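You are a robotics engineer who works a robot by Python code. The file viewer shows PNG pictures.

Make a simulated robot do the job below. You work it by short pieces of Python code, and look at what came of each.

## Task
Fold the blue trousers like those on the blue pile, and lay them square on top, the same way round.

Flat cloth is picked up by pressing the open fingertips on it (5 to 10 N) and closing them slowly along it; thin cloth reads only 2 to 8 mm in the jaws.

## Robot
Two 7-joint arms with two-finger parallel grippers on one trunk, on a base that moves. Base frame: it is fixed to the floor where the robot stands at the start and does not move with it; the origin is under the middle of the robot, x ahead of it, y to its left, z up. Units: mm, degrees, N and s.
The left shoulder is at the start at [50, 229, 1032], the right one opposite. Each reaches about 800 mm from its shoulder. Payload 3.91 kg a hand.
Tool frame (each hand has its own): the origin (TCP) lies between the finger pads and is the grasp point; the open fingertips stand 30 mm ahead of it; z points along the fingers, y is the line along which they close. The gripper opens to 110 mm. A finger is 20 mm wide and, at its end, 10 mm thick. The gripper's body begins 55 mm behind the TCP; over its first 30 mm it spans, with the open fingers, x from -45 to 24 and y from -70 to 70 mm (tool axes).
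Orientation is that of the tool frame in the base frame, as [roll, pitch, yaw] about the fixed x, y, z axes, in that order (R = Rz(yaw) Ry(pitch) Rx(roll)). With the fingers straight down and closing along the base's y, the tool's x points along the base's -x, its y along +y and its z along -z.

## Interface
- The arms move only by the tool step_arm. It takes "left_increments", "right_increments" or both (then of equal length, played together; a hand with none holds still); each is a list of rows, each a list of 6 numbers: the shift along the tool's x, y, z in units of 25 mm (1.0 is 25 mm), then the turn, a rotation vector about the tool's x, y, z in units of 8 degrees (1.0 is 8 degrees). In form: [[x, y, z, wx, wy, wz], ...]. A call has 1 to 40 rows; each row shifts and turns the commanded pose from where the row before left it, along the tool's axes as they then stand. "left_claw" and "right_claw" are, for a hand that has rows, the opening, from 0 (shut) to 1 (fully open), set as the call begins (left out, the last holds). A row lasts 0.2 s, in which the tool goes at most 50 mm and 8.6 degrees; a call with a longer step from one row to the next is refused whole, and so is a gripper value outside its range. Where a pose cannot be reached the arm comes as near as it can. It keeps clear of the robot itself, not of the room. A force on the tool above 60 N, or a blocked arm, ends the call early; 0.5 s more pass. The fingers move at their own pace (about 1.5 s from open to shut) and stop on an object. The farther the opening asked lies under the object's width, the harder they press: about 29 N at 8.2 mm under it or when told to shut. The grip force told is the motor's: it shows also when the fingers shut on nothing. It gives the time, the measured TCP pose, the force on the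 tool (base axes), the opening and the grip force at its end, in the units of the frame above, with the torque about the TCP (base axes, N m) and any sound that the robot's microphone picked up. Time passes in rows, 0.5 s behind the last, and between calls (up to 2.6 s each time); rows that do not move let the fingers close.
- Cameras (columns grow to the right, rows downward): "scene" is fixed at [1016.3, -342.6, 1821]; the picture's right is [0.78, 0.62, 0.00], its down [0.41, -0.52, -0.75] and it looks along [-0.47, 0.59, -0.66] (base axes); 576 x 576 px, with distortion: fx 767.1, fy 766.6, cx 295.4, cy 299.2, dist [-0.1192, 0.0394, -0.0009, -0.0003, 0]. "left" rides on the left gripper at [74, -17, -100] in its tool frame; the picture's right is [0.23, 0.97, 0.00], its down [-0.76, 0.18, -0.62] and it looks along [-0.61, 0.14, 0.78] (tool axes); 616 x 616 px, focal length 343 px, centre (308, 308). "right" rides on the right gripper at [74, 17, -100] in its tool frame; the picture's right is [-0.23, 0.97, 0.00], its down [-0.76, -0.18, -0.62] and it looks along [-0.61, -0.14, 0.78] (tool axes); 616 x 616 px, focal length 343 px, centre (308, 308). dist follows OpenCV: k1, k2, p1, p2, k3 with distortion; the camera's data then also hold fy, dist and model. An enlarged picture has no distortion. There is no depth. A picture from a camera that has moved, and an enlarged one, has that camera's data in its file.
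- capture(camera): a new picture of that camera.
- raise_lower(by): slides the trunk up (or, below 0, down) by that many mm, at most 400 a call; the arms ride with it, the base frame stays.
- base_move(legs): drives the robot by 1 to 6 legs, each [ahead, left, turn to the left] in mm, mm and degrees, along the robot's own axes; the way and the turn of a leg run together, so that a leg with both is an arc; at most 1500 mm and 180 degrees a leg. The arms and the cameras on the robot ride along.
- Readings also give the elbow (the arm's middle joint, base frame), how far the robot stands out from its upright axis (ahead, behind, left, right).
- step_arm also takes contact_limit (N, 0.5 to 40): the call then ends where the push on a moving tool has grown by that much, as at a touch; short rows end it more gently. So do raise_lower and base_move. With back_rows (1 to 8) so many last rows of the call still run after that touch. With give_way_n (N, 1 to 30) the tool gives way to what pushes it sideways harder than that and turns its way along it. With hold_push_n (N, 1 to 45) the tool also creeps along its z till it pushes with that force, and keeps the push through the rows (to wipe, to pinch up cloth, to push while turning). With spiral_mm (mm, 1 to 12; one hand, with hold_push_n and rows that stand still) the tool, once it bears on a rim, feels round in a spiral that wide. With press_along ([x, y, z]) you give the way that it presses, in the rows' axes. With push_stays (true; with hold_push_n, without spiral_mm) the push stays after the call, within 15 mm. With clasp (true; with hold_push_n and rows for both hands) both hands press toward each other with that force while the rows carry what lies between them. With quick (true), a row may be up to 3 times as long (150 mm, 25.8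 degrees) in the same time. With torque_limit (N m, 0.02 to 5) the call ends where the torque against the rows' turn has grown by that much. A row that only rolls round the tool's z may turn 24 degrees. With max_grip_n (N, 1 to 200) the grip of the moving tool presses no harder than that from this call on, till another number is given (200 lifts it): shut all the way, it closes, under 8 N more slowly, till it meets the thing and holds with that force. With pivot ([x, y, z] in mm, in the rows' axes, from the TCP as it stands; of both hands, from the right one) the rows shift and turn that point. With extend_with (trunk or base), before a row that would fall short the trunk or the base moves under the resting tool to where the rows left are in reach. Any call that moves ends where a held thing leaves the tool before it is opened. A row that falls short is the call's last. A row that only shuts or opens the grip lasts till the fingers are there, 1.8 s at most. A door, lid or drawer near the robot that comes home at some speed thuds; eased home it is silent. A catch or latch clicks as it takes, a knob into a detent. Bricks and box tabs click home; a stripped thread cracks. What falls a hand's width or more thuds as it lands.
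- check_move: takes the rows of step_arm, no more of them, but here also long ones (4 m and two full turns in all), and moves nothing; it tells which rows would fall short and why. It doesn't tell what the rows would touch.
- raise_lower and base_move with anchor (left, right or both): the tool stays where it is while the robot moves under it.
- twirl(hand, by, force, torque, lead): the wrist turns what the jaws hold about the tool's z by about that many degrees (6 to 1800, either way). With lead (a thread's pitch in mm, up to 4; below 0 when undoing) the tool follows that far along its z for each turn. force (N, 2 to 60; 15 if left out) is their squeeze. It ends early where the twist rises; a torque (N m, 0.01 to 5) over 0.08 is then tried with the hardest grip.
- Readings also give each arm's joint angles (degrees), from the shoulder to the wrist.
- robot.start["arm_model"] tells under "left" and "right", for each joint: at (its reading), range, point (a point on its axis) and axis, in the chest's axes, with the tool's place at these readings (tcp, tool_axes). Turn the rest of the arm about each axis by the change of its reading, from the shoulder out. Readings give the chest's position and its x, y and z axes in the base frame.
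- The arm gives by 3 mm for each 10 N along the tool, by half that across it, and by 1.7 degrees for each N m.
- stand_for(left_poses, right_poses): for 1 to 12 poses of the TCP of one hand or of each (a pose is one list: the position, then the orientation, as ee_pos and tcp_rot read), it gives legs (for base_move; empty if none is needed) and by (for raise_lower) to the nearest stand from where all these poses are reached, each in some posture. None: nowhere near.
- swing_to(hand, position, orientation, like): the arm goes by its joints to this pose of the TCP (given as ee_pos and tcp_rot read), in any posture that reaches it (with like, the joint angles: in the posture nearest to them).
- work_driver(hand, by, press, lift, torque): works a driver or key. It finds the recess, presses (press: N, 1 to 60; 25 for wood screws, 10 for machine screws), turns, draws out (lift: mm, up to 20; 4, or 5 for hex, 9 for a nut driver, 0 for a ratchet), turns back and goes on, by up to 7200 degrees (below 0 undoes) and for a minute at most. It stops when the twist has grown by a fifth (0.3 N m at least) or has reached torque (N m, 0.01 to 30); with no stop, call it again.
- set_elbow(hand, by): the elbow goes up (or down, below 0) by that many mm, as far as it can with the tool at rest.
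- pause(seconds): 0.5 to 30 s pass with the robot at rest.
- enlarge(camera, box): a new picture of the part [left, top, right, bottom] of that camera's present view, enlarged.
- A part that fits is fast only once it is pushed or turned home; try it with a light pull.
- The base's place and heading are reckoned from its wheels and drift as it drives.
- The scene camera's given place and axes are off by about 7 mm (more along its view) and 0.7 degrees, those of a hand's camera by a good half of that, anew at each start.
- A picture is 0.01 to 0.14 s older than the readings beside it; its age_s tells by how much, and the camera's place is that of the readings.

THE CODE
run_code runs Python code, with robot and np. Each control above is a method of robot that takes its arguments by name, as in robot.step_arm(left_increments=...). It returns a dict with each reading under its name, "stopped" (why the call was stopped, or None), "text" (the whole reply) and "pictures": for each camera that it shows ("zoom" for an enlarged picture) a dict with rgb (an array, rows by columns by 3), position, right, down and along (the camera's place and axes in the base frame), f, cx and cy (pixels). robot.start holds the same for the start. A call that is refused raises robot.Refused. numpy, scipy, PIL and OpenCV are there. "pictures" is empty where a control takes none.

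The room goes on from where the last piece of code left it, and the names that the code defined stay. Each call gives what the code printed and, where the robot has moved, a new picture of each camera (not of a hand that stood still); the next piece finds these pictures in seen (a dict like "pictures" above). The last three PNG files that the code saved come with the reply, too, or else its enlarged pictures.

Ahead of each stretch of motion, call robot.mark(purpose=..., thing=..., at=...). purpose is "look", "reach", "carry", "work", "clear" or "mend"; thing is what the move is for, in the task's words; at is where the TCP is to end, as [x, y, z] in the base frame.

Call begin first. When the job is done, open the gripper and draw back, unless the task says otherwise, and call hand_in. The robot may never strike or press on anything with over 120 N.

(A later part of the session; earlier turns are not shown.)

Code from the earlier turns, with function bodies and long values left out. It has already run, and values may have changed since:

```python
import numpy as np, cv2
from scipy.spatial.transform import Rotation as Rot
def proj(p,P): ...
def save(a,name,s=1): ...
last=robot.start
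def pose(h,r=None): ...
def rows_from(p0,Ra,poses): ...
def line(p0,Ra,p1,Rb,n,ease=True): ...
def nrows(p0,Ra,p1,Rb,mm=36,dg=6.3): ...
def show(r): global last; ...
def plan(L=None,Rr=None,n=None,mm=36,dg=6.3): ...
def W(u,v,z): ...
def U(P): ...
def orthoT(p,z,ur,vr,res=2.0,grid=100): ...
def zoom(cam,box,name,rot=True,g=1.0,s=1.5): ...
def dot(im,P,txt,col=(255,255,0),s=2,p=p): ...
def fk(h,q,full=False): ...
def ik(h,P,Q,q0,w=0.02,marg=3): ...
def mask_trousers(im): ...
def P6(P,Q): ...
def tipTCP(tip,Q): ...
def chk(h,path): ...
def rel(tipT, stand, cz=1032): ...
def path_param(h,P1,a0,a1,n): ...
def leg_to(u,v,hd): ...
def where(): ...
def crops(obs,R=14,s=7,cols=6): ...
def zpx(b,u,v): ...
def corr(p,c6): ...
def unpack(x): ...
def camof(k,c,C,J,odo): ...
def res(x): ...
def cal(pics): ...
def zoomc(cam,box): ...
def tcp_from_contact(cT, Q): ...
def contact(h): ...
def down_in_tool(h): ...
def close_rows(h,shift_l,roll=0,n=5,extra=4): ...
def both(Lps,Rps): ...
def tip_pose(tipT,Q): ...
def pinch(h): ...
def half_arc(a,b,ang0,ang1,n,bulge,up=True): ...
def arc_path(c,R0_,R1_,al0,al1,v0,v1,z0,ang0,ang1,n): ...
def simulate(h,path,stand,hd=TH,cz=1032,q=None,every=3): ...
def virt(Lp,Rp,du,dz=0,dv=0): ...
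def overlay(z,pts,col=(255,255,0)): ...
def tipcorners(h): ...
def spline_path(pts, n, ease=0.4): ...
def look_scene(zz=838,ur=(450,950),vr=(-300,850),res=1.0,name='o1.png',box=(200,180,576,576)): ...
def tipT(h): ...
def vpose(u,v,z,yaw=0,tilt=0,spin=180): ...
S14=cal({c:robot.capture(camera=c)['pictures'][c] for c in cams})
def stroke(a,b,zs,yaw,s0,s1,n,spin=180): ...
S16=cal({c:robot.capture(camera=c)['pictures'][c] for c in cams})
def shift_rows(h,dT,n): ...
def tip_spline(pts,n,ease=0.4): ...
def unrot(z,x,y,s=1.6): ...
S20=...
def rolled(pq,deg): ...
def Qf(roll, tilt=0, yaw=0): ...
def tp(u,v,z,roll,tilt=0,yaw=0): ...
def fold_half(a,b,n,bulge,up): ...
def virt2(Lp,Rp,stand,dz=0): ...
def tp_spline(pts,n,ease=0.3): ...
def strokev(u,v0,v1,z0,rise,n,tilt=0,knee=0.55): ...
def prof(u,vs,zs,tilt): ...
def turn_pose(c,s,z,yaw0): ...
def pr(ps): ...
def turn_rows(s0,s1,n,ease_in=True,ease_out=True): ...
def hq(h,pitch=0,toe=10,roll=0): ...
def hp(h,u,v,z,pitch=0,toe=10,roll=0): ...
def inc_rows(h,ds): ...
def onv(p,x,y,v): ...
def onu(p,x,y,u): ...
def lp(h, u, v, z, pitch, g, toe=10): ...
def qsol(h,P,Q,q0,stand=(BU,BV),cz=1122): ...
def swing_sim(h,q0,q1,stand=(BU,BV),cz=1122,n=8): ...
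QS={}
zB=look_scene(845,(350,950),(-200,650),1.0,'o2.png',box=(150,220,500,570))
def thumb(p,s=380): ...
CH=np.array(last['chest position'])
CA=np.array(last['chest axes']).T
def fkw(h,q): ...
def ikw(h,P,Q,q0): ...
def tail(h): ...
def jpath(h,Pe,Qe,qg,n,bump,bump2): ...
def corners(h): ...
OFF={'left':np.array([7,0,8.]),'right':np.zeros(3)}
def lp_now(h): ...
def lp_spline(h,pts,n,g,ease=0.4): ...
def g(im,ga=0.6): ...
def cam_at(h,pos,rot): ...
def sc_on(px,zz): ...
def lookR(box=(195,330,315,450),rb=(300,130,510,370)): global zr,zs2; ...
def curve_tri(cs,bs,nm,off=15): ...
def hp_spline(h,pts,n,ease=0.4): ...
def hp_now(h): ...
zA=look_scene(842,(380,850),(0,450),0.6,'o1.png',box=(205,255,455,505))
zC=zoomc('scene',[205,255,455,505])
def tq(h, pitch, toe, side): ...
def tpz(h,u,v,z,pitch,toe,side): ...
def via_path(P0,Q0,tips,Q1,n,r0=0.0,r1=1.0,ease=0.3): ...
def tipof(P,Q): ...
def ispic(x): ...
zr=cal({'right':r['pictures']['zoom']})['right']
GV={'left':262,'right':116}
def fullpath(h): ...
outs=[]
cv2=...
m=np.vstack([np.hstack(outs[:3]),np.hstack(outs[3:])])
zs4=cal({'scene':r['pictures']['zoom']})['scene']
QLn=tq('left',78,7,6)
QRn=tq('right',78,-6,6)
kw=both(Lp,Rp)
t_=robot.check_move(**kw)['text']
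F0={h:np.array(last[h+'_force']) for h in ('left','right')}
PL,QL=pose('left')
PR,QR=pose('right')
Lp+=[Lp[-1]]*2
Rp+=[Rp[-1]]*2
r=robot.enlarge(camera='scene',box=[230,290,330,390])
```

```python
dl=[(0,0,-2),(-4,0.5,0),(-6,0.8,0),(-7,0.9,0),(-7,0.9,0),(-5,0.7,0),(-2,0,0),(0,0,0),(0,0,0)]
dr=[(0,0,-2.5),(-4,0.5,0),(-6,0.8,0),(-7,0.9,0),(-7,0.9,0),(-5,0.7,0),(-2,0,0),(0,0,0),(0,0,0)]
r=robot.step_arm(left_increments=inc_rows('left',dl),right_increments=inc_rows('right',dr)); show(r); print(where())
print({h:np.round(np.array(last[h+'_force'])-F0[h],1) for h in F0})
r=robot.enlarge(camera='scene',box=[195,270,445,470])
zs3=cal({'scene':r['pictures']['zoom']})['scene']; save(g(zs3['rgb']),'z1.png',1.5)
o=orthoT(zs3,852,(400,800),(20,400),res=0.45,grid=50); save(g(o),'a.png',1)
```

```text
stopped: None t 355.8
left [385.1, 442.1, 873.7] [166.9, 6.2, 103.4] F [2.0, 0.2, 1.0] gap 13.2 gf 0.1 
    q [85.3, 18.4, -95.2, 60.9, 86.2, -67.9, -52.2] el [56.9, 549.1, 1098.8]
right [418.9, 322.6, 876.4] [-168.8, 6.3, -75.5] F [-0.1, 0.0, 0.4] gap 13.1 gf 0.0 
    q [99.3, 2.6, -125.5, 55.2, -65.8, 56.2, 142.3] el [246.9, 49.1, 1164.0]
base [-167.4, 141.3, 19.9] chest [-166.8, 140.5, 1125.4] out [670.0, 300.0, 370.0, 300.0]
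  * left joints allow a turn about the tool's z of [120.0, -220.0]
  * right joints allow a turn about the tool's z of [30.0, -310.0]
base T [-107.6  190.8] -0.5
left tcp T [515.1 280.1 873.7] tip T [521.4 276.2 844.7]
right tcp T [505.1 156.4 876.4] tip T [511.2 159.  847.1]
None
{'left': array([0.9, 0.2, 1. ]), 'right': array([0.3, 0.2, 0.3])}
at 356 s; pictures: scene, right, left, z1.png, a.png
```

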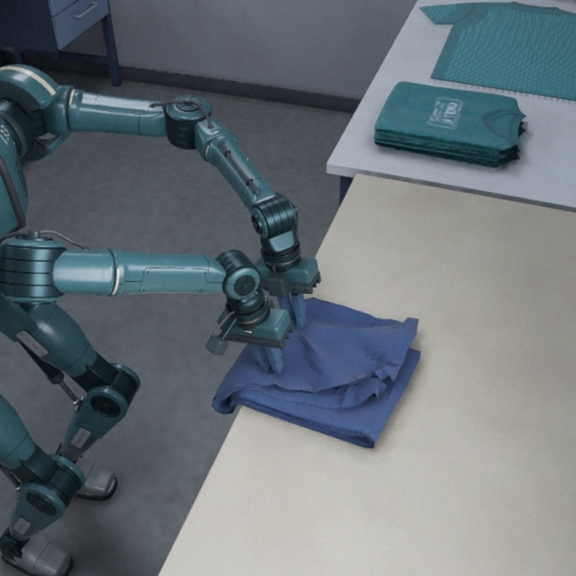

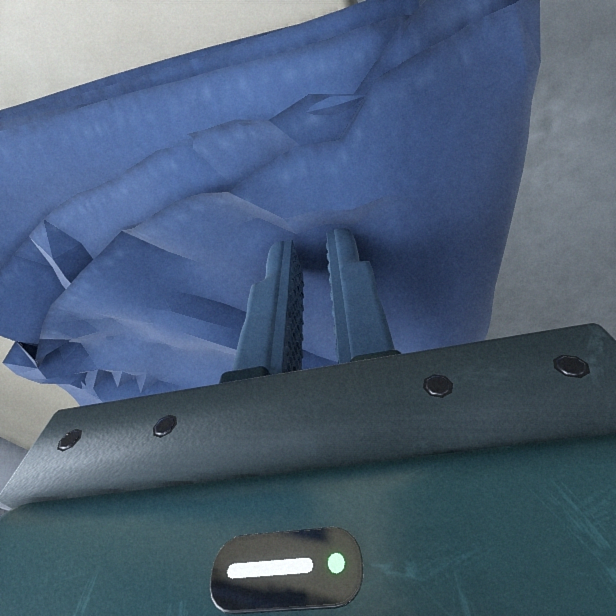

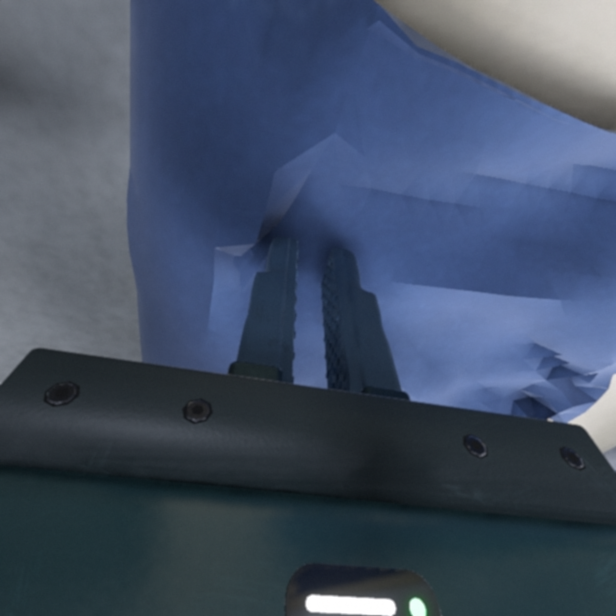

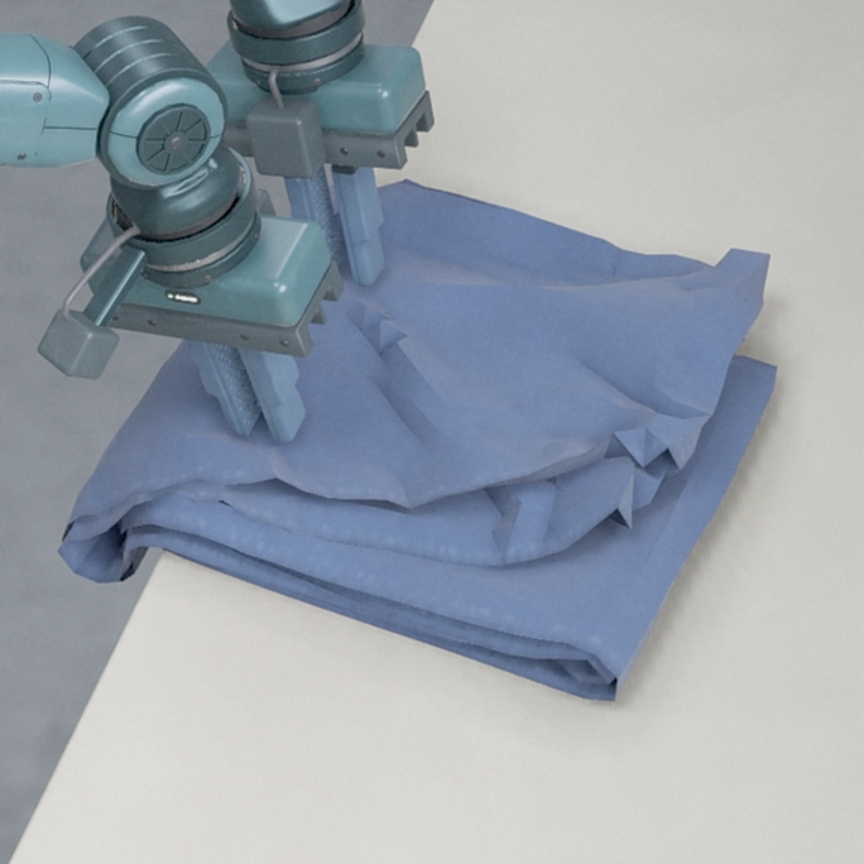

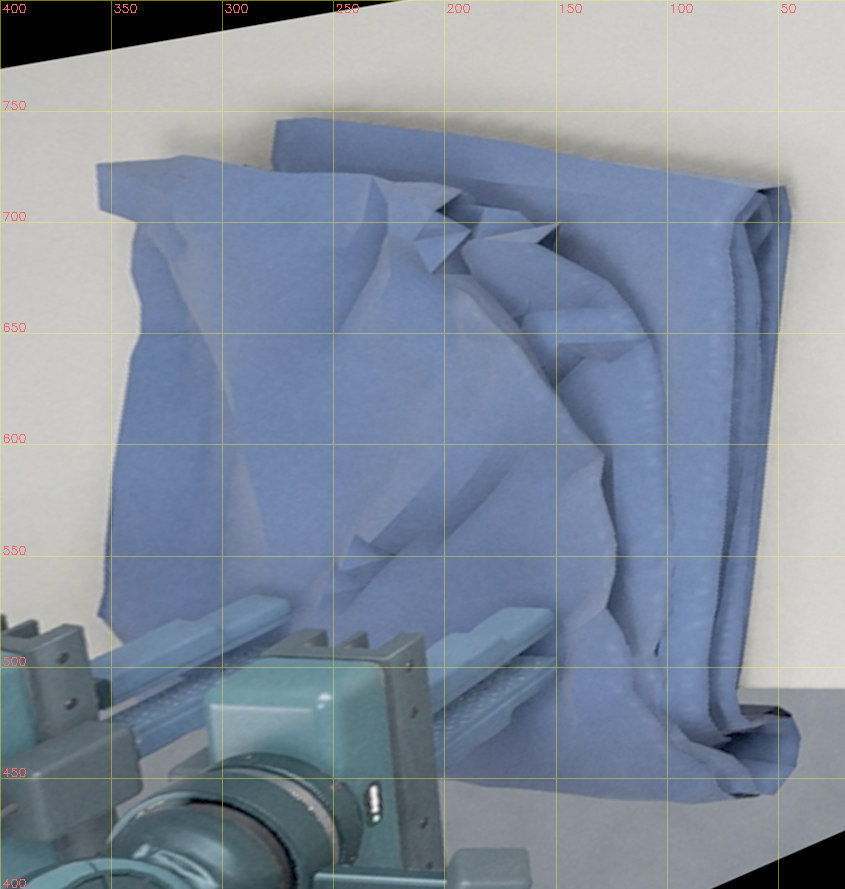

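```python
def upd():
    global CH,CA
    CH=np.array(last['chest position']); CA=np.array(last['chest axes']).T
upd()
def hand_pts(P,Q,gap=78):
    pts=[]
    for sx in (-10,10):
        for sy in (-gap/2-10,-gap/2,gap/2,gap/2+10): pts.append((sx,sy,30))
        for sy in (-gap/2-22,gap/2+22): pts.append((sx,sy,-40))
    for sx in (-45,24):
        for sy in (-70,70): pts+= [(sx,sy,-55),(sx,sy,-100)]
    pts+=[(90,0,-100)]
    return np.array([U(P+Q@np.array(p)) for p in pts])
def clear_of(P,Q,gap=78):
    A=hand_pts(P,Q,gap)
    # box: u>=415 , 760<=z<=868 (cloth and table plate)
    du=np.maximum(415-A[:,0],0); dz=np.maximum(np.maximum(A[:,2]-862,760-A[:,2]),0)
    return np.min(np.hypot(du,dz))
def lpo(h,u,v,z,p,g_=78,toe=10):
    o=OFF[h]; return lp(h,u+o[0],v,z+o[2],p,g_,toe)
from scipy.interpolate import PchipInterpolator
def qpath(h,qs,ts,n):
    q0=np.array(last[h+'_joint angles']); P0,Q0=pose(h)
    Pf,Qf=fkw(h,q0)[:2]; dP=P0-Pf; dR=Rot.from_matrix(Q0@Qf.T).as_rotvec()
    f=PchipInterpolator(ts,np.array([q0]+list(qs)))
    out=[];qq=[]
    for t in np.arange(1,n+1)/n:
        s=0.6*t+0.4*(3*t*t-2*t**3)
        q=f(s); P,Q=fkw(h,q)[:2]
        out.append((P+dP*(1-s),Rot.from_rotvec(dR*(1-s)).as_matrix()@Q)); qq.append(q)
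    return out,qq
def report(h,pp,qq=None,gap=78):
    P0,Q0=pose(h)
    for i,(P,Q) in enumerate(pp):
        z=U(Q[:,2])-U(np.zeros(3))
        print(i,np.round(tipof(P,Q)),'pitch',round(np.degrees(-np.arcsin(Q[2,2]))),'yaw',round(np.degrees(np.arctan2(z[1],z[0]))),'step',round(np.linalg.norm(P-P0)),round(np.degrees(Rot.from_matrix(Q@Q0.T).magnitude()),1),'clr',round(clear_of(P,Q,min(gap,13+15*(i+1)))), '' if qq is None else np.round(qq[i]))
        P0,Q0=P,Q
tg={h:lpo(h,380,GV[h]+(13 if h=='left' else -13),735,-22) for h in GV}
for h in tg:
    r_=ikw(h,*tg[h],QS[h]); print(h,np.round(r_[0]),r_[1:])
```

```text
left [ 22.  26. -80.  79. -98. -74.  42.] (np.float64(0.004194618979769924), np.float64(0.0018810182622878994))
right [ 21.  25. -81.  77. -99. -74.  44.] (np.float64(0.004691856644289221), np.float64(0.0021110811435421538))
at 356 s; pictures: none, as the robot has not moved
```

```python
qe={h:ikw(h,*tg[h],QS[h])[0] for h in tg}
qL0=np.array(last['left_joint angles']); qR0=np.array(last['right_joint angles'])
vL=[tpz('left',500,285,892,72,8,5), hp('left',420,290,895,42,12), hp('left',365,287,845,8,12)]
qs=[];q=qL0
for (P,Q),seed in zip(vL,([85,26,-92,72,78,-65,-45],[68,38,-85,98,35,-58,-25],[38,42,-80,112,-45,-62,5])):
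    r_=ikw('left',P,Q,np.array(seed,float)); qs.append(r_[0]); print(np.round(r_[0]),r_[1:])
LP,LQ=qpath('left',qs+[qe['left']],[0,0.13,0.4,0.7,1],28); report('left',LP,LQ)
```

```text
[ 88.  26. -92.  78.  79. -70. -43.] (np.float64(0.001012029490215192), np.float64(0.00021481162662587982))
[ 70.  43. -84. 120.  28. -72. -18.] (np.float64(0.003123351590424549), np.float64(0.0012811784967096177))
[ 33.  44. -83. 121. -46. -65.   4.] (np.float64(0.0011075139633815985), np.float64(0.00016432930885646423))
0 [519. 277. 858.] pitch 75 yaw -31 step 13 0.8 clr 0 [ 86.  20. -95.  64.  86. -68. -51.]
1 [516. 279. 869.] pitch 74 yaw -30 step 12 1.0 clr 0 [ 87.  21. -94.  67.  85. -69. -49.]
2 [511. 281. 879.] pitch 73 yaw -27 step 11 1.3 clr 5 [ 88.  23. -93.  71.  83. -69. -47.]
3 [505. 283. 888.] pitch 72 yaw -24 step 11 1.5 clr 11 [ 88.  25. -93.  75.  81. -70. -45.]
4 [497. 285. 895.] pitch 70 yaw -22 step 11 1.8 clr 16 [ 88.  27. -92.  79.  78. -70. -42.]
5 [485. 286. 897.] pitch 68 yaw -19 step 13 2.5 clr 17 [ 87.  30. -91.  85.  74. -71. -39.]
6 [470. 286. 897.] pitch 65 yaw -17 step 17 3.5 clr 14 [ 86.  32. -89.  93.  68. -71. -36.]
7 [452. 285. 896.] pitch 61 yaw -15 step 19 4.4 clr 10 [ 83.  35. -88. 101.  61. -71. -32.]
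8 [436. 284. 895.] pitch 56 yaw -15 step 19 5.1 clr 15 [ 80.  38. -87. 108.  53. -72. -28.]
9 [423. 284. 896.] pitch 51 yaw -15 step 15 5.5 clr 22 [ 76.  41. -85. 115.  44. -72. -24.]
10 [417. 286. 897.] pitch 45 yaw -14 step 8 5.6 clr 24 [ 72.  42. -84. 119.  34. -72. -20.]
11 [423. 292. 893.] pitch 40 yaw -11 step 9 5.5 clr 15 [ 69.  43. -84. 120.  25. -72. -17.]
12 [426. 297. 883.] pitch 36 yaw -9 step 13 5.1 clr 10 [ 64.  43. -84. 120.  15. -71. -13.]
13 [423. 300. 869.] pitch 31 yaw -8 step 17 4.8 clr 10 [ 58.  44. -83. 121.   4. -70. -10.]
14 [414. 300. 855.] pitch 26 yaw -9 step 19 4.7 clr 16 [ 52.  44. -83. 121.  -7. -69.  -8.]
15 [401. 297. 843.] pitch 21 yaw -9 step 20 4.7 clr 17 [ 46.  44. -83. 121. -18. -68.  -5.]
16 [386. 293. 837.] pitch 17 yaw -10 step 18 4.8 clr 21 [ 40.  44. -83. 121. -29. -66.  -2.]
17 [372. 289. 838.] pitch 12 yaw -11 step 14 5.0 clr 36 [ 36.  44. -83. 121. -39. -66.   2.]
18 [363. 286. 848.] pitch 7 yaw -12 step 12 5.3 clr 51 [ 33.  44. -83. 121. -48. -65.   5.]
19 [359. 286. 853.] pitch 2 yaw -12 step 5 4.9 clr 55 [ 30.  43. -82. 119. -56. -66.   9.]
20 [359. 286. 851.] pitch -2 yaw -11 step 4 4.3 clr 53 [ 28.  42. -82. 116. -63. -66.  14.]
21 [359. 286. 844.] pitch -6 yaw -11 step 10 3.8 clr 49 [ 26.  40. -82. 112. -70. -67.  18.]
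22 [361. 286. 833.] pitch -9 yaw -10 step 13 3.4 clr 44 [ 25.  38. -81. 106. -76. -68.  22.]
23 [363. 285. 820.] pitch -12 yaw -9 step 14 3.1 clr 40 [ 24.  36. -81. 101. -82. -69.  27.]
24 [366. 284. 808.] pitch -15 yaw -9 step 14 2.8 clr 35 [ 23.  33. -81.  95. -87. -70.  31.]
25 [368. 282. 796.] pitch -18 yaw -9 step 13 2.5 clr 33 [ 22.  31. -81.  89. -91. -71.  35.]
26 [370. 280. 787.] pitch -20 yaw -10 step 11 2.3 clr 32 [ 22.  28. -80.  84. -95. -73.  39.]
27 [373. 278. 779.] pitch -22 yaw -10 step 9 2.1 clr 31 [ 22.  26. -80.  79. -98. -74.  42.]
at 356 s; pictures: none, as the robot has not moved
```

```python
from scipy.optimize import minimize
N=30
PL,QL=pose('left'); PR,QR=pose('right')
LP=via_path(PL,QL,[(515,279,880),(482,286,905),(425,292,903),(380,292,868),(364,286,822),tuple(tipof(*tg['left']))],tg['left'][1],N,r0=0.06,r1=1.0)
# right: joint path through two free via postures
q1=ikw('right',*tpz('right',503,155,893,72,-4,5),qR0)[0]; print(np.round(q1))
ts=[0,0.12,0.4,0.7,1]
def mk(x):
    a=q1+(qe['right']-q1)*0.32+x[:7]; b=q1+(qe['right']-q1)*0.66+x[7:]
    return qpath('right',[q1,a,b,qe['right']],ts,N)
def cost(x):
    pp,qq=mk(x); c=0; P0,Q0=PR,QR; T=[]
    for i,(P,Q) in enumerate(pp):
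        t=tipof(P,Q); T.append(t)
        ang=np.degrees(Rot.from_matrix(Q@Q0.T).magnitude()); st=np.linalg.norm(P-P0)
        c+=ang**2*1.0+st**2*0.05+50*max(0,ang-7.5)**2
        if i>3: c+=2*max(0,28-clear_of(P,Q,min(78,13+15*(i+1))))**2
        c+=0.3*max(0,t[1]-165)**2+0.1*max(0,350-t[0])**2
        P0,Q0=P,Q
    T=np.array(T); c+=0.5*np.sum(np.diff(T,2,axis=0)**2)
    # must pass near the straight wrist with the roll joints moving little
    qq=np.array(qq); c+=0.03*np.sum(np.diff(qq,axis=0)**2)
    return c
res=minimize(cost,np.zeros(14),method='BFGS',options={'maxiter':40})
print(res.fun,np.round(res.x))
RP,RQ=mk(res.x); report('right',RP,RQ)
```

```text
[ 108.    6. -128.   68.  -71.   53.  151.]
9612.882471635454 [ 33.  10.  12. -11.  10.  55.  -2.  50.  12.  26.  -0.  -4.  74.  24.]
0 [508. 159. 855.] pitch 76 yaw 18 step 8 1.6 clr 0 [ 101.    3. -126.   58.  -67.   55.  145.]
1 [505. 160. 864.] pitch 75 yaw 15 step 10 1.7 clr 0 [ 104.    3. -127.   62.  -68.   54.  147.]
2 [501. 161. 875.] pitch 74 yaw 13 step 11 1.6 clr 2 [ 106.    4. -128.   65.  -70.   53.  149.]
3 [501. 159. 886.] pitch 72 yaw 12 step 11 1.3 clr 10 [ 108.    5. -128.   68.  -71.   53.  150.]
4 [506. 152. 897.] pitch 71 yaw 11 step 13 1.2 clr 19 [ 109.    6. -128.   68.  -71.   53.  151.]
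5 [514. 144. 913.] pitch 70 yaw 12 step 19 0.9 clr 34 [ 110.    7. -127.   68.  -71.   53.  149.]
6 [522. 137. 935.] pitch 69 yaw 14 step 25 1.7 clr 56 [ 110.    9. -124.   67.  -71.   55.  145.]
7 [531. 129. 963.] pitch 68 yaw 18 step 30 2.7 clr 83 [ 111.   11. -121.   66.  -71.   58.  140.]
8 [538. 121. 995.] pitch 67 yaw 22 step 34 3.6 clr 114 [ 112.   14. -117.   64.  -70.   60.  133.]
9 [ 543.  113. 1029.] pitch 65 yaw 28 step 35 4.3 clr 147 [ 112.   16. -112.   63.  -70.   63.  127.]
10 [ 545.  106. 1063.] pitch 63 yaw 33 step 34 4.6 clr 178 [ 113.   19. -107.   61.  -70.   66.  121.]
11 [ 547.  102. 1093.] pitch 60 yaw 37 step 30 4.5 clr 207 [ 113.   21. -102.   61.  -70.   67.  116.]
12 [ 548.  102. 1119.] pitch 56 yaw 41 step 25 4.3 clr 230 [113.  23. -98.  61. -70.  67. 114.]
13 [ 549.  105. 1145.] pitch 51 yaw 42 step 25 5.2 clr 253 [113.  24. -94.  62. -72.  66. 112.]
14 [ 552.  109. 1172.] pitch 46 yaw 42 step 25 6.2 clr 276 [112.  26. -88.  64. -75.  64. 111.]
15 [ 556.  113. 1199.] pitch 40 yaw 41 step 25 6.9 clr 299 [110.  27. -83.  66. -79.  61. 110.]
16 [ 559.  116. 1224.] pitch 33 yaw 40 step 22 7.2 clr 320 [108.  29. -79.  68. -84.  57. 109.]
17 [ 563.  119. 1244.] pitch 27 yaw 40 step 17 7.0 clr 337 [106.  30. -75.  71. -88.  53. 107.]
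18 [ 568.  123. 1255.] pitch 21 yaw 40 step 10 6.1 clr 347 [104.  30. -72.  73. -91.  48. 106.]
19 [ 574.  128. 1254.] pitch 17 yaw 40 step 8 4.8 clr 344 [101.  31. -71.  74. -93.  43. 104.]
20 [ 583.  137. 1237.] pitch 13 yaw 41 step 22 4.3 clr 324 [ 98.  31. -71.  74. -95.  37. 101.]
21 [ 594.  147. 1205.] pitch 9 yaw 43 step 37 5.3 clr 285 [ 92.  30. -71.  75. -96.  28.  96.]
22 [ 602.  156. 1161.] pitch 3 yaw 44 step 48 5.9 clr 233 [ 84.  30. -72.  76. -96.  17.  91.]
23 [ 602.  161. 1107.] pitch -3 yaw 44 step 57 6.2 clr 168 [ 76.  30. -72.  76. -97.   5.  84.]
24 [ 591.  162. 1046.] pitch -9 yaw 42 step 65 6.4 clr 95 [ 67.  29. -73.  76. -98.  -9.  77.]
25 [568. 157. 982.] pitch -14 yaw 38 step 71 6.7 clr 21 [ 57.  28. -74.  77. -98. -23.  70.]
26 [531. 147. 920.] pitch -18 yaw 32 step 75 7.1 clr 0 [ 47.  28. -76.  77. -99. -37.  63.]
27 [483. 133. 861.] pitch -21 yaw 25 step 78 7.4 clr 0 [ 38.  27. -77.  77. -99. -50.  56.]
28 [427. 117. 811.] pitch -22 yaw 18 step 78 7.7 clr 0 [ 29.  26. -79.  77. -99. -63.  50.]
29 [366. 100. 771.] pitch -22 yaw 10 step 75 7.6 clr 42 [ 21.  25. -81.  77. -99. -74.  44.]
at 356 s; pictures: none, as the robot has not moved
```

```python
from scipy.optimize import least_squares
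def mid_q(tip,q3,q5,q6):
    def f(x):
        q=np.array([x[0],x[1],q3,x[2],q5,q6,x[3]]); P,Q=fkw('right',q)[:2]
        return np.r_[tipof(P,Q)-np.array(tip), 200*Q[2,0]]
    x=least_squares(f,[60,30,100,100]).x
    return np.array([x[0],x[1],q3,x[2],q5,q6,x[3]])
for q3 in (-90,-100,-110):
    q=mid_q((385,130,860),q3,-88,0); P,Q,pts=fk('right',q,True)[:3]; Pw,Qw=fkw('right',q)[:2]
    z=U(Qw[:,2])-U(np.zeros(3))
    print(np.round(q),'pitch',round(np.degrees(-np.arcsin(Qw[2,2]))),'yaw',round(np.degrees(np.arctan2(z[1],z[0]))),'el',np.round(U(CH+CA@pts[3])))
qa=mid_q((430,140,895),-113,-80,32); qb=mid_q((385,130,860),-98,-88,0); qc=mid_q((362,112,815),-88,-94,-38)
print(np.round(qa),np.round(qb),np.round(qc))
RP,RQ=qpath('right',[q1,qa,qb,qc,qe['right']],[0,0.12,0.36,0.57,0.78,1],N); report('right',RP,RQ)
```

```text
[ 59.  54. -90. 108. -88.   0.  62.] pitch 17 yaw 58 el [ 109. -280. 1023.]
[  69.   53. -100.  108.  -88.    0.   67.] pitch 21 yaw 60 el [ 125. -278. 1050.]
[  79.   52. -110.  108.  -88.    0.   71.] pitch 24 yaw 61 el [ 140. -273. 1080.]
[  99.   37. -113.   98.  -80.   32.  -98.] [ 67.  54. -98. 108. -88.   0.  66.] [ 37.  49. -88. 103. -94. -38.  53.]
0 [513. 158. 862.] pitch 76 yaw 16 step 14 2.5 clr 0 [ 102.    3. -126.   57.  -67.   56.  146.]
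1 [515. 156. 877.] pitch 74 yaw 12 step 15 2.0 clr 6 [ 104.    3. -127.   60.  -68.   55.  149.]
2 [514. 155. 890.] pitch 73 yaw 10 step 13 1.9 clr 16 [ 107.    4. -127.   63.  -69.   54.  150.]
3 [510. 155. 896.] pitch 72 yaw 10 step 8 1.9 clr 19 [ 108.    5. -128.   66.  -70.   53.  151.]
4 [500. 155. 891.] pitch 72 yaw 12 step 12 3.3 clr 13 [ 108.    6. -128.   69.  -71.   52.  149.]
5 [487. 153. 882.] pitch 72 yaw 19 step 15 19.9 clr 5 [ 108.    9. -127.   73.  -73.   50.  131.]
6 [473. 150. 876.] pitch 72 yaw 31 step 16 38.2 clr 0 [ 107.   13. -125.   78.  -74.   48.   93.]
7 [459. 147. 873.] pitch 69 yaw 44 step 15 50.4 clr 0 [ 106.   18. -123.   83.  -75.   45.   42.]
8 [447. 144. 875.] pitch 65 yaw 54 step 13 54.2 clr 8 [ 104.   24. -120.   88.  -77.   42.  -14.]
9 [438. 141. 882.] pitch 59 yaw 59 step 12 47.7 clr 3 [ 102.   30. -117.   92.  -78.   38.  -63.]
10 [432. 140. 891.] pitch 53 yaw 62 step 11 29.5 clr 0 [ 100.   35. -114.   96.  -79.   34.  -94.]
11 [428. 140. 898.] pitch 47 yaw 62 step 7 6.3 clr 2 [  97.   39. -112.   99.  -81.   30.  -93.]
12 [420. 140. 896.] pitch 41 yaw 63 step 10 31.4 clr 21 [  92.   43. -109.  102.  -82.   24.  -65.]
13 [410. 137. 887.] pitch 35 yaw 63 step 16 47.3 clr 21 [  86.   47. -106.  105.  -84.   18.  -22.]
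14 [399. 132. 876.] pitch 29 yaw 62 step 19 49.5 clr 0 [  79.   51. -103.  107.  -85.   12.   23.]
15 [390. 129. 866.] pitch 24 yaw 61 step 17 37.4 clr 17 [  72.   53. -100.  108.  -87.    5.   57.]
16 [384. 131. 859.] pitch 19 yaw 59 step 12 13.2 clr 29 [ 66.  54. -97. 108. -88.  -2.  66.]
17 [379. 132. 850.] pitch 14 yaw 57 step 13 5.7 clr 33 [ 59.  53. -95. 108. -90.  -9.  64.]
18 [374. 131. 839.] pitch 9 yaw 53 step 15 5.5 clr 32 [ 53.  53. -93. 107. -91. -16.  62.]
19 [368. 128. 829.] pitch 5 yaw 50 step 15 5.5 clr 36 [ 47.  52. -92. 106. -92. -23.  59.]
20 [364. 122. 820.] pitch 2 yaw 46 step 13 5.6 clr 43 [ 42.  50. -90. 105. -93. -30.  56.]
21 [362. 114. 816.] pitch -2 yaw 41 step 9 5.7 clr 45 [ 38.  49. -88. 104. -94. -36.  53.]
22 [363. 107. 814.] pitch -6 yaw 37 step 7 5.6 clr 42 [ 34.  48. -87. 102. -95. -42.  52.]
23 [364. 101. 809.] pitch -9 yaw 33 step 7 5.4 clr 39 [ 31.  45. -86.  99. -95. -48.  50.]
24 [365.  97. 802.] pitch -12 yaw 29 step 9 5.1 clr 36 [ 29.  42. -85.  96. -96. -53.  49.]
25 [366.  95. 794.] pitch -14 yaw 24 step 9 4.9 clr 36 [ 27.  39. -84.  92. -97. -58.  47.]
26 [367.  94. 787.] pitch -17 yaw 20 step 9 4.6 clr 36 [ 25.  35. -83.  88. -98. -63.  46.]
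27 [367.  95. 780.] pitch -19 yaw 17 step 8 4.3 clr 37 [ 23.  32. -82.  84. -98. -67.  45.]
28 [366.  98. 775.] pitch -20 yaw 13 step 7 3.9 clr 40 [ 22.  28. -81.  81. -99. -71.  44.]
29 [366. 100. 771.] pitch -22 yaw 10 step 6 3.5 clr 42 [ 21.  25. -81.  77. -99. -74.  44.]
at 356 s; pictures: none, as the robot has not moved
```

```python
q1=ikw('right',*tpz('right',500,155,897,72,-4,5),qR0)[0]
qa=mid_q((415,135,915),-113,-80,32); qa[6]=108
qb=mid_q((372,128,870),-98,-88,0); qb[6]=74
qc=mid_q((356,112,818),-88,-94,-38)
RP,RQ=qpath('right',[q1,qa,qb,qc,qe['right']],[0,0.12,0.38,0.59,0.79,1],N); report('right',RP,RQ)
report('left',LP)
def scoop_tail(h):
    vv=GV[h]
    return [lpo(h,463,vv,766,-30),lpo(h,475,vv,835,-5),hp(h,492,vv,845,1,10),hp(h,520,vv,1070,15,10),hp(h,520,vv,1190,20,10),hp(h,680,vv,1169,25,10),hp(h,540,vv,1030,20,10),hp(h,396,vv,885,15,10)]
print(robot.check_move(**both(LP+scoop_tail('left'),RP+scoop_tail('right')))['text'][:900])
```

```text
0 [512. 159. 862.] pitch 76 yaw 17 step 15 2.0 clr 0 [ 102.    3. -126.   58.  -67.   56.  145.]
1 [513. 158. 879.] pitch 74 yaw 12 step 16 2.1 clr 8 [ 105.    3. -127.   60.  -68.   55.  148.]
2 [513. 156. 893.] pitch 73 yaw 10 step 14 1.8 clr 19 [ 107.    4. -127.   64.  -69.   54.  150.]
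3 [508. 155. 900.] pitch 72 yaw 10 step 9 1.4 clr 23 [ 109.    5. -128.   67.  -70.   53.  151.]
4 [496. 155. 895.] pitch 72 yaw 12 step 13 2.2 clr 17 [ 109.    6. -128.   71.  -71.   52.  151.]
5 [482. 153. 886.] pitch 72 yaw 19 step 17 3.9 clr 9 [ 109.    9. -127.   75.  -73.   51.  149.]
6 [466. 148. 880.] pitch 72 yaw 30 step 17 5.6 clr 3 [ 108.   13. -126.   80.  -74.   49.  145.]
7 [451. 144. 878.] pitch 70 yaw 43 step 16 7.1 clr 3 [ 108.   18. -124.   85.  -75.   46.  139.]
8 [437. 140. 881.] pitch 66 yaw 54 step 16 8.3 clr 11 [ 106.   24. -121.   90.  -76.   43.  131.]
9 [426. 137. 890.] pitch 61 yaw 60 step 15 9.0 clr 21 [ 105.   31. -118.   95.  -77.   40.  123.]
10 [418. 135. 902.] pitch 55 yaw 62 step 14 9.1 clr 28 [ 103.   36. -116.   99.  -79.   36.  115.]
11 [415. 135. 916.] pitch 49 yaw 63 step 12 8.6 clr 34 [ 101.   41. -113.  103.  -80.   32.  108.]
12 [411. 136. 920.] pitch 43 yaw 63 step 5 7.7 clr 33 [  98.   44. -110.  105.  -82.   27.  101.]
13 [403. 134. 913.] pitch 37 yaw 64 step 14 6.9 clr 31 [  92.   48. -107.  107.  -83.   22.   94.]
14 [393. 131. 899.] pitch 31 yaw 64 step 20 6.2 clr 32 [  84.   52. -104.  109.  -85.   15.   88.]
15 [382. 128. 884.] pitch 26 yaw 62 step 21 5.8 clr 40 [  76.   54. -101.  111.  -86.    9.   81.]
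16 [374. 127. 872.] pitch 21 yaw 61 step 17 5.6 clr 45 [ 69.  56. -99. 112. -88.   2.  75.]
17 [369. 130. 864.] pitch 16 yaw 59 step 13 5.7 clr 45 [ 63.  56. -96. 111. -89.  -5.  70.]
18 [364. 130. 852.] pitch 11 yaw 56 step 15 5.7 clr 45 [ 56.  55. -94. 111. -90. -12.  65.]
19 [360. 128. 839.] pitch 7 yaw 52 step 16 5.8 clr 46 [ 49.  54. -92. 109. -91. -20.  61.]
20 [357. 123. 828.] pitch 3 yaw 48 step 15 5.9 clr 49 [ 43.  52. -90. 108. -92. -27.  57.]
21 [356. 116. 820.] pitch -1 yaw 43 step 11 6.0 clr 52 [ 38.  51. -89. 106. -93. -34.  54.]
22 [357. 109. 817.] pitch -5 yaw 39 step 8 5.9 clr 48 [ 35.  49. -87. 104. -94. -41.  51.]
23 [360. 103. 812.] pitch -8 yaw 34 step 8 5.7 clr 44 [ 32.  46. -86. 101. -95. -47.  49.]
24 [362.  98. 804.] pitch -11 yaw 30 step 9 5.5 clr 40 [ 29.  43. -85.  97. -96. -52.  48.]
25 [364.  96. 796.] pitch -14 yaw 25 step 10 5.2 clr 38 [ 27.  40. -84.  93. -97. -57.  46.]
26 [365.  95. 788.] pitch -16 yaw 21 step 10 4.8 clr 37 [ 25.  36. -83.  89. -97. -62.  45.]
27 [365.  96. 780.] pitch -18 yaw 17 step 9 4.5 clr 39 [ 23.  32. -82.  85. -98. -67.  44.]
28 [366.  98. 775.] pitch -20 yaw 13 step 8 4.0 clr 40 [ 22.  29. -81.  81. -99. -71.  44.]
29 [366. 100. 771.] pitch -22 yaw 10 step 6 3.6 clr 42 [ 21.  25. -81.  77. -99. -74.  44.]
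0 [521. 277. 853.] pitch 76 yaw -32 step 8 0.0 clr 0 
1 [520. 277. 861.] pitch 76 yaw -32 step 8 0.0 clr 0 
2 [519. 278. 868.] pitch 74 yaw -30 step 8 1.2 clr 0 
3 [516. 278. 876.] pitch 72 yaw -27 step 8 2.1 clr 0 
4 [514. 279. 883.] pitch 70 yaw -25 step 8 2.4 clr 4 
5 [508. 281. 890.] pitch 68 yaw -22 step 10 2.8 clr 9 
6 [500. 283. 897.] pitch 65 yaw -20 step 12 3.1 clr 14 
7 [491. 285. 903.] pitch 61 yaw -19 step 12 3.4 clr 17 
8 [482. 286. 905.] pitch 58 yaw -17 step 11 3.7 clr 16 
9 [472. 288. 905.] pitch 54 yaw -16 step 12 4.0 clr 13 
10 [461. 289. 905.] pitch 49 yaw -15 step 13 4.2 clr 10 
11 [450. 290. 904.] pitch 45 yaw -14 step 13 4.5 clr 7 
12 [439. 291. 904.] pitch 40 yaw -13 step 13 4.6 clr 8 
13 [428. 292. 903.] pitch 36 yaw -13 step 12 4.7 clr 12 
14 [418. 292. 902.] pitch 31 yaw -12 step 12 4.8 clr 16 
15 [408. 292. 897.] pitch 26 yaw -12 step 13 4.8 clr 22 
16 [399. 292. 890.] pitch 21 yaw -11 step 14 4.8 clr 29 
17 [390. 292. 881.] pitch 17 yaw -11 step 14 4.7 clr 35 
18 [383. 292. 873.] pitch 12 yaw -11 step 13 4.6 clr 39 
19 [378. 292. 864.] pitch 8 yaw -11 step 12 4.5 clr 41 
20 [373. 291. 855.] pitch 3 yaw -10 step 12 4.3 clr 43 
21 [369. 290. 846.] pitch -1 yaw -10 step 13 4.0 clr 44 
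22 [366. 288. 836.] pitch -4 yaw -10 step 12 3.8 clr 44 
23 [364. 287. 826.] pitch -8 yaw -10 step 12 3.5 clr 43 
24 [364. 285. 817.] pitch -11 yaw -10 step 11 3.2 clr 40 
25 [365. 284. 809.] pitch -14 yaw -10 step 10 2.8 clr 37 
26 [366. 282. 801.] pitch -16 yaw -10 step 10 2.5 clr 35 
27 [368. 281. 793.] pitch -18 yaw -10 step 9 2.2 clr 33 
28 [370. 279. 786.] pitch -20 yaw -10 step 9 1.9 clr 32 
29 [373. 278. 779.] pitch -22 yaw -10 step 8 1.6 clr 31 
every row is in reach
at 356 s; pictures: scene
```

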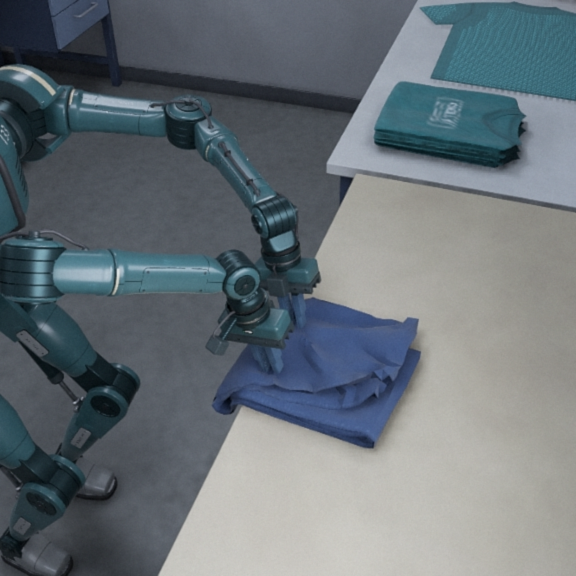

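```python
N=32
LP=via_path(PL,QL,[(516,279,885),(482,286,920),(422,292,915),(378,292,870),(364,286,822),tuple(tipof(*tg['left']))],tg['left'][1],N,r0=0.06,r1=1.0)
RP,RQ=qpath('right',[q1,qa,qb,qc,qe['right']],[0,0.11,0.39,0.6,0.8,1],N)
zb=np.interp(np.arange(N),[1,4,7,10,13],[0,14,28,18,0])
RP=[(P+np.array([0,0,b]),Q) for (P,Q),b in zip(RP,zb)]
kw=both(LP,RP)
print(max(np.linalg.norm(np.array(r_)[3:])*8 for r_ in kw['right_increments']))
print([round(clear_of(P,Q,min(78,13+15*(i+1)))) for i,(P,Q) in enumerate(RP)]); print([round(clear_of(P,Q,min(78,13+15*(i+1)))) for i,(P,Q) in enumerate(LP)])
t_=robot.check_move(**both(LP+scoop_tail('left'),RP+scoop_tail('right')))['text']; print(t_[:600])
```

```text
7.966443456218968
[0, 7, 23, 32, 31, 28, 27, 29, 28, 30, 35, 37, 38, 34, 31, 31, 37, 44, 46, 46, 45, 47, 50, 52, 48, 43, 39, 37, 37, 38, 40, 42]
[0, 0, 0, 1, 6, 12, 19, 25, 30, 30, 27, 24, 21, 18, 19, 22, 24, 27, 32, 37, 40, 41, 43, 43, 43, 42, 39, 37, 34, 33, 32, 31]
every row is in reach
at 356 s; pictures: scene
```

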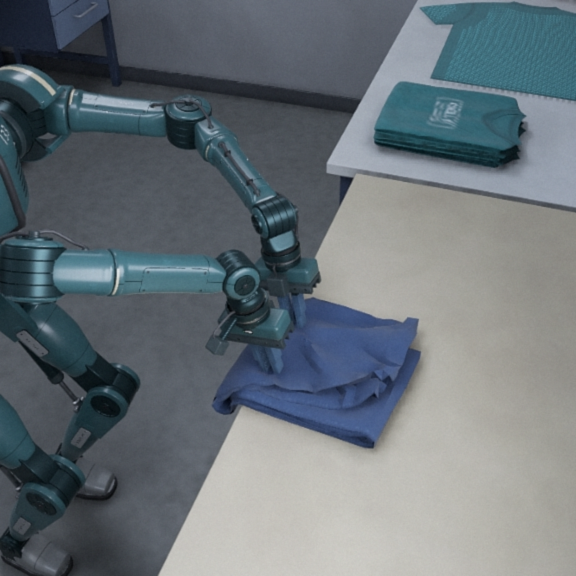

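```python
robot.mark(purpose='reach',thing='blue trousers',at=[float(x) for x in RP[-1][0]])
r=robot.step_arm(**kw); show(r); print(where()); upd()
r=robot.enlarge(camera='scene',box=[195,270,445,470])
zs3=cal({'scene':r['pictures']['zoom']})['scene']; save(g(zs3['rgb']),'z1.png',1.5)
```

```text
stopped: None t 363.1
left [224.6, 384.5, 768.4] [68.3, -0.1, 100.5] F [1.7, -0.2, 0.7] gap 13.4 gf 0.1 
    q [45.4, 22.8, -118.0, 79.1, -70.7, -96.2, 44.3] el [-43.1, 539.0, 914.1]
right [284.6, 208.3, 759.7] [-67.9, -0.2, -59.8] F [-1.0, 0.3, 0.2] gap 13.1 gf 0.1 
    q [27.8, 25.2, -91.1, 76.4, -91.7, -80.2, 43.1] el [122.9, -118.8, 870.8]
base [-167.4, 141.3, 19.9] chest [-166.9, 140.5, 1126.4] out [480.0, 300.0, 410.0, 410.0]
  * left joints allow a turn about the tool's z of [220.0, -130.0]
  * right joints allow a turn about the tool's z of [120.0, -210.0]
base T [-107.6  190.8] -0.5
left tcp T [344.5 282.1 768.4] tip T [372.  277.3 779.5]
right tcp T [339.4  96.  759.7] tip T [366.7 100.8 771. ]
None
at 363 s; pictures: scene, right, left, z1.png
```

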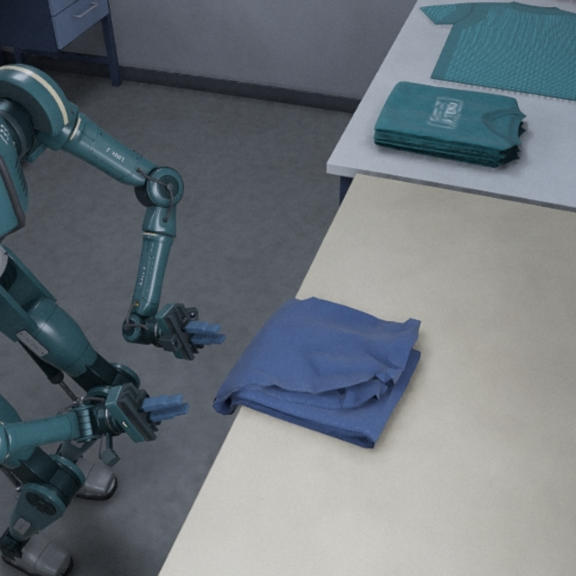

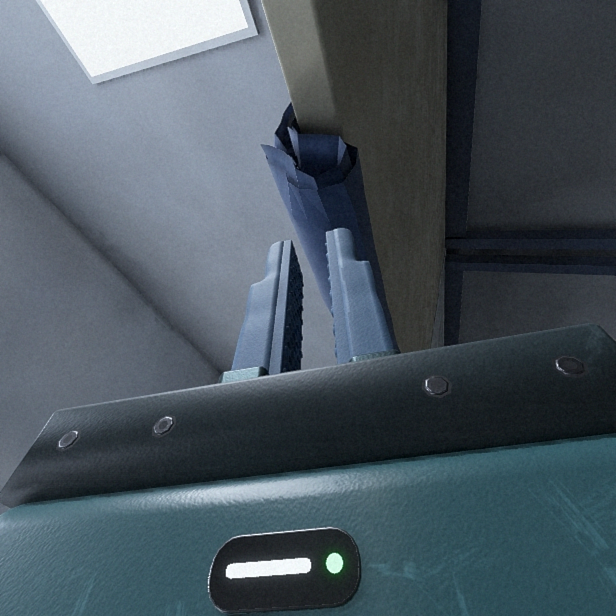

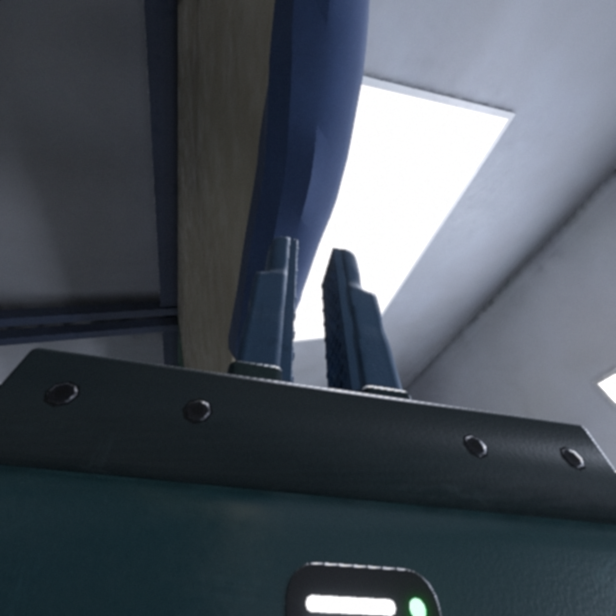

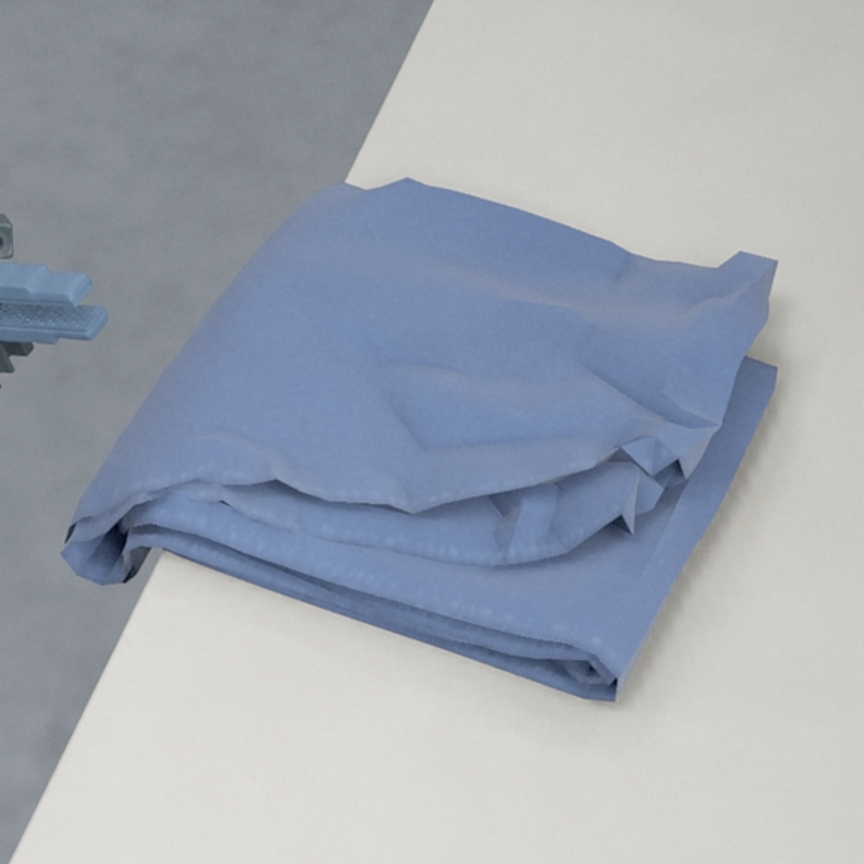

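```python
pR=cal({'right':seen['right']})['right']; pL=cal({'left':seen['left']})['left']
print(U(np.array(pR['position'])),U(np.array(pL['position'])))
def draw(p,lines,name,s=1.5,ga=0.45):
    im=cv2.resize(g(p['rgb'],ga),None,fx=s,fy=s,interpolation=cv2.INTER_CUBIC)
    for pts,col in lines:
        for q in pts:
            x,y=proj(p,W(*q))[:2]
            if abs(x)<3000 and abs(y)<3000: cv2.circle(im,(int(x*s),int(y*s)),2,col,-1)
    save(im,name,1)
vs=np.arange(-50,420,10)
for p,nm,o in ((pR,'a.png',(0,0)),(pL,'b.png',(7,8))):
    L=[([(482+o[0],v,821+o[1]) for v in vs],(255,0,0)),([(482+o[0],v,794+o[1]) for v in vs],(255,255,0)),([(450+o[0],v,780+o[1]) for v in vs],(0,255,0)),([(450+o[0],v,780+o[1]) for v in (100,200,300)],(255,0,255))]
    draw(p,L,nm)
r=robot.enlarge(camera='right',box=[230,80,410,260]); zr=cal({'right':r['pictures']['zoom']})['right']; save(g(zr['rgb'],0.45),'z1.png',1.3)
```

```text
[267.2  10.3 709.9] [275.9 369.3 715.7]
Traceback (most recent call last):
  File "code211", line 14, in <module>
    draw(p,L,nm)
    ~~~~^^^^^^^^
  File "code211", line 8, in draw
    x,y=proj(p,W(*q))[:2]
    ^^^
ValueError: not enough values to unpack (expected 2, got 1)
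at 363 s; pictures: none, as the robot has not moved
```

```python
def draw(p,lines,name,s=1.5,ga=0.45):
    im=cv2.resize(g(p['rgb'],ga),None,fx=s,fy=s,interpolation=cv2.INTER_CUBIC)
    for pts,col in lines:
        for q in pts:
            x,y=np.ravel(proj(p,W(*q)))[:2]
            if abs(x)<3000 and abs(y)<3000: cv2.circle(im,(int((x+.5)*s),int((y+.5)*s)),2,col,-1)
    save(im,name,1)
for p,nm,o in ((pR,'a.png',(0,0)),(pL,'b.png',(7,8))):
    L=[([(482+o[0],v,821+o[1]) for v in vs],(255,0,0)),([(482+o[0],v,794+o[1]) for v in vs],(255,255,0)),([(450+o[0],v,780+o[1]) for v in vs],(0,255,0)),([(450+o[0],v,780+o[1]) for v in (100,200,300)],(255,0,255))]
    draw(p,L,nm)
r=robot.enlarge(camera='right',box=[230,80,410,260]); zr=cal({'right':r['pictures']['zoom']})['right']; save(g(zr['rgb'],0.45),'z1.png',1.3)
```

```text
at 363 s; pictures: a.png, b.png, z1.png
```

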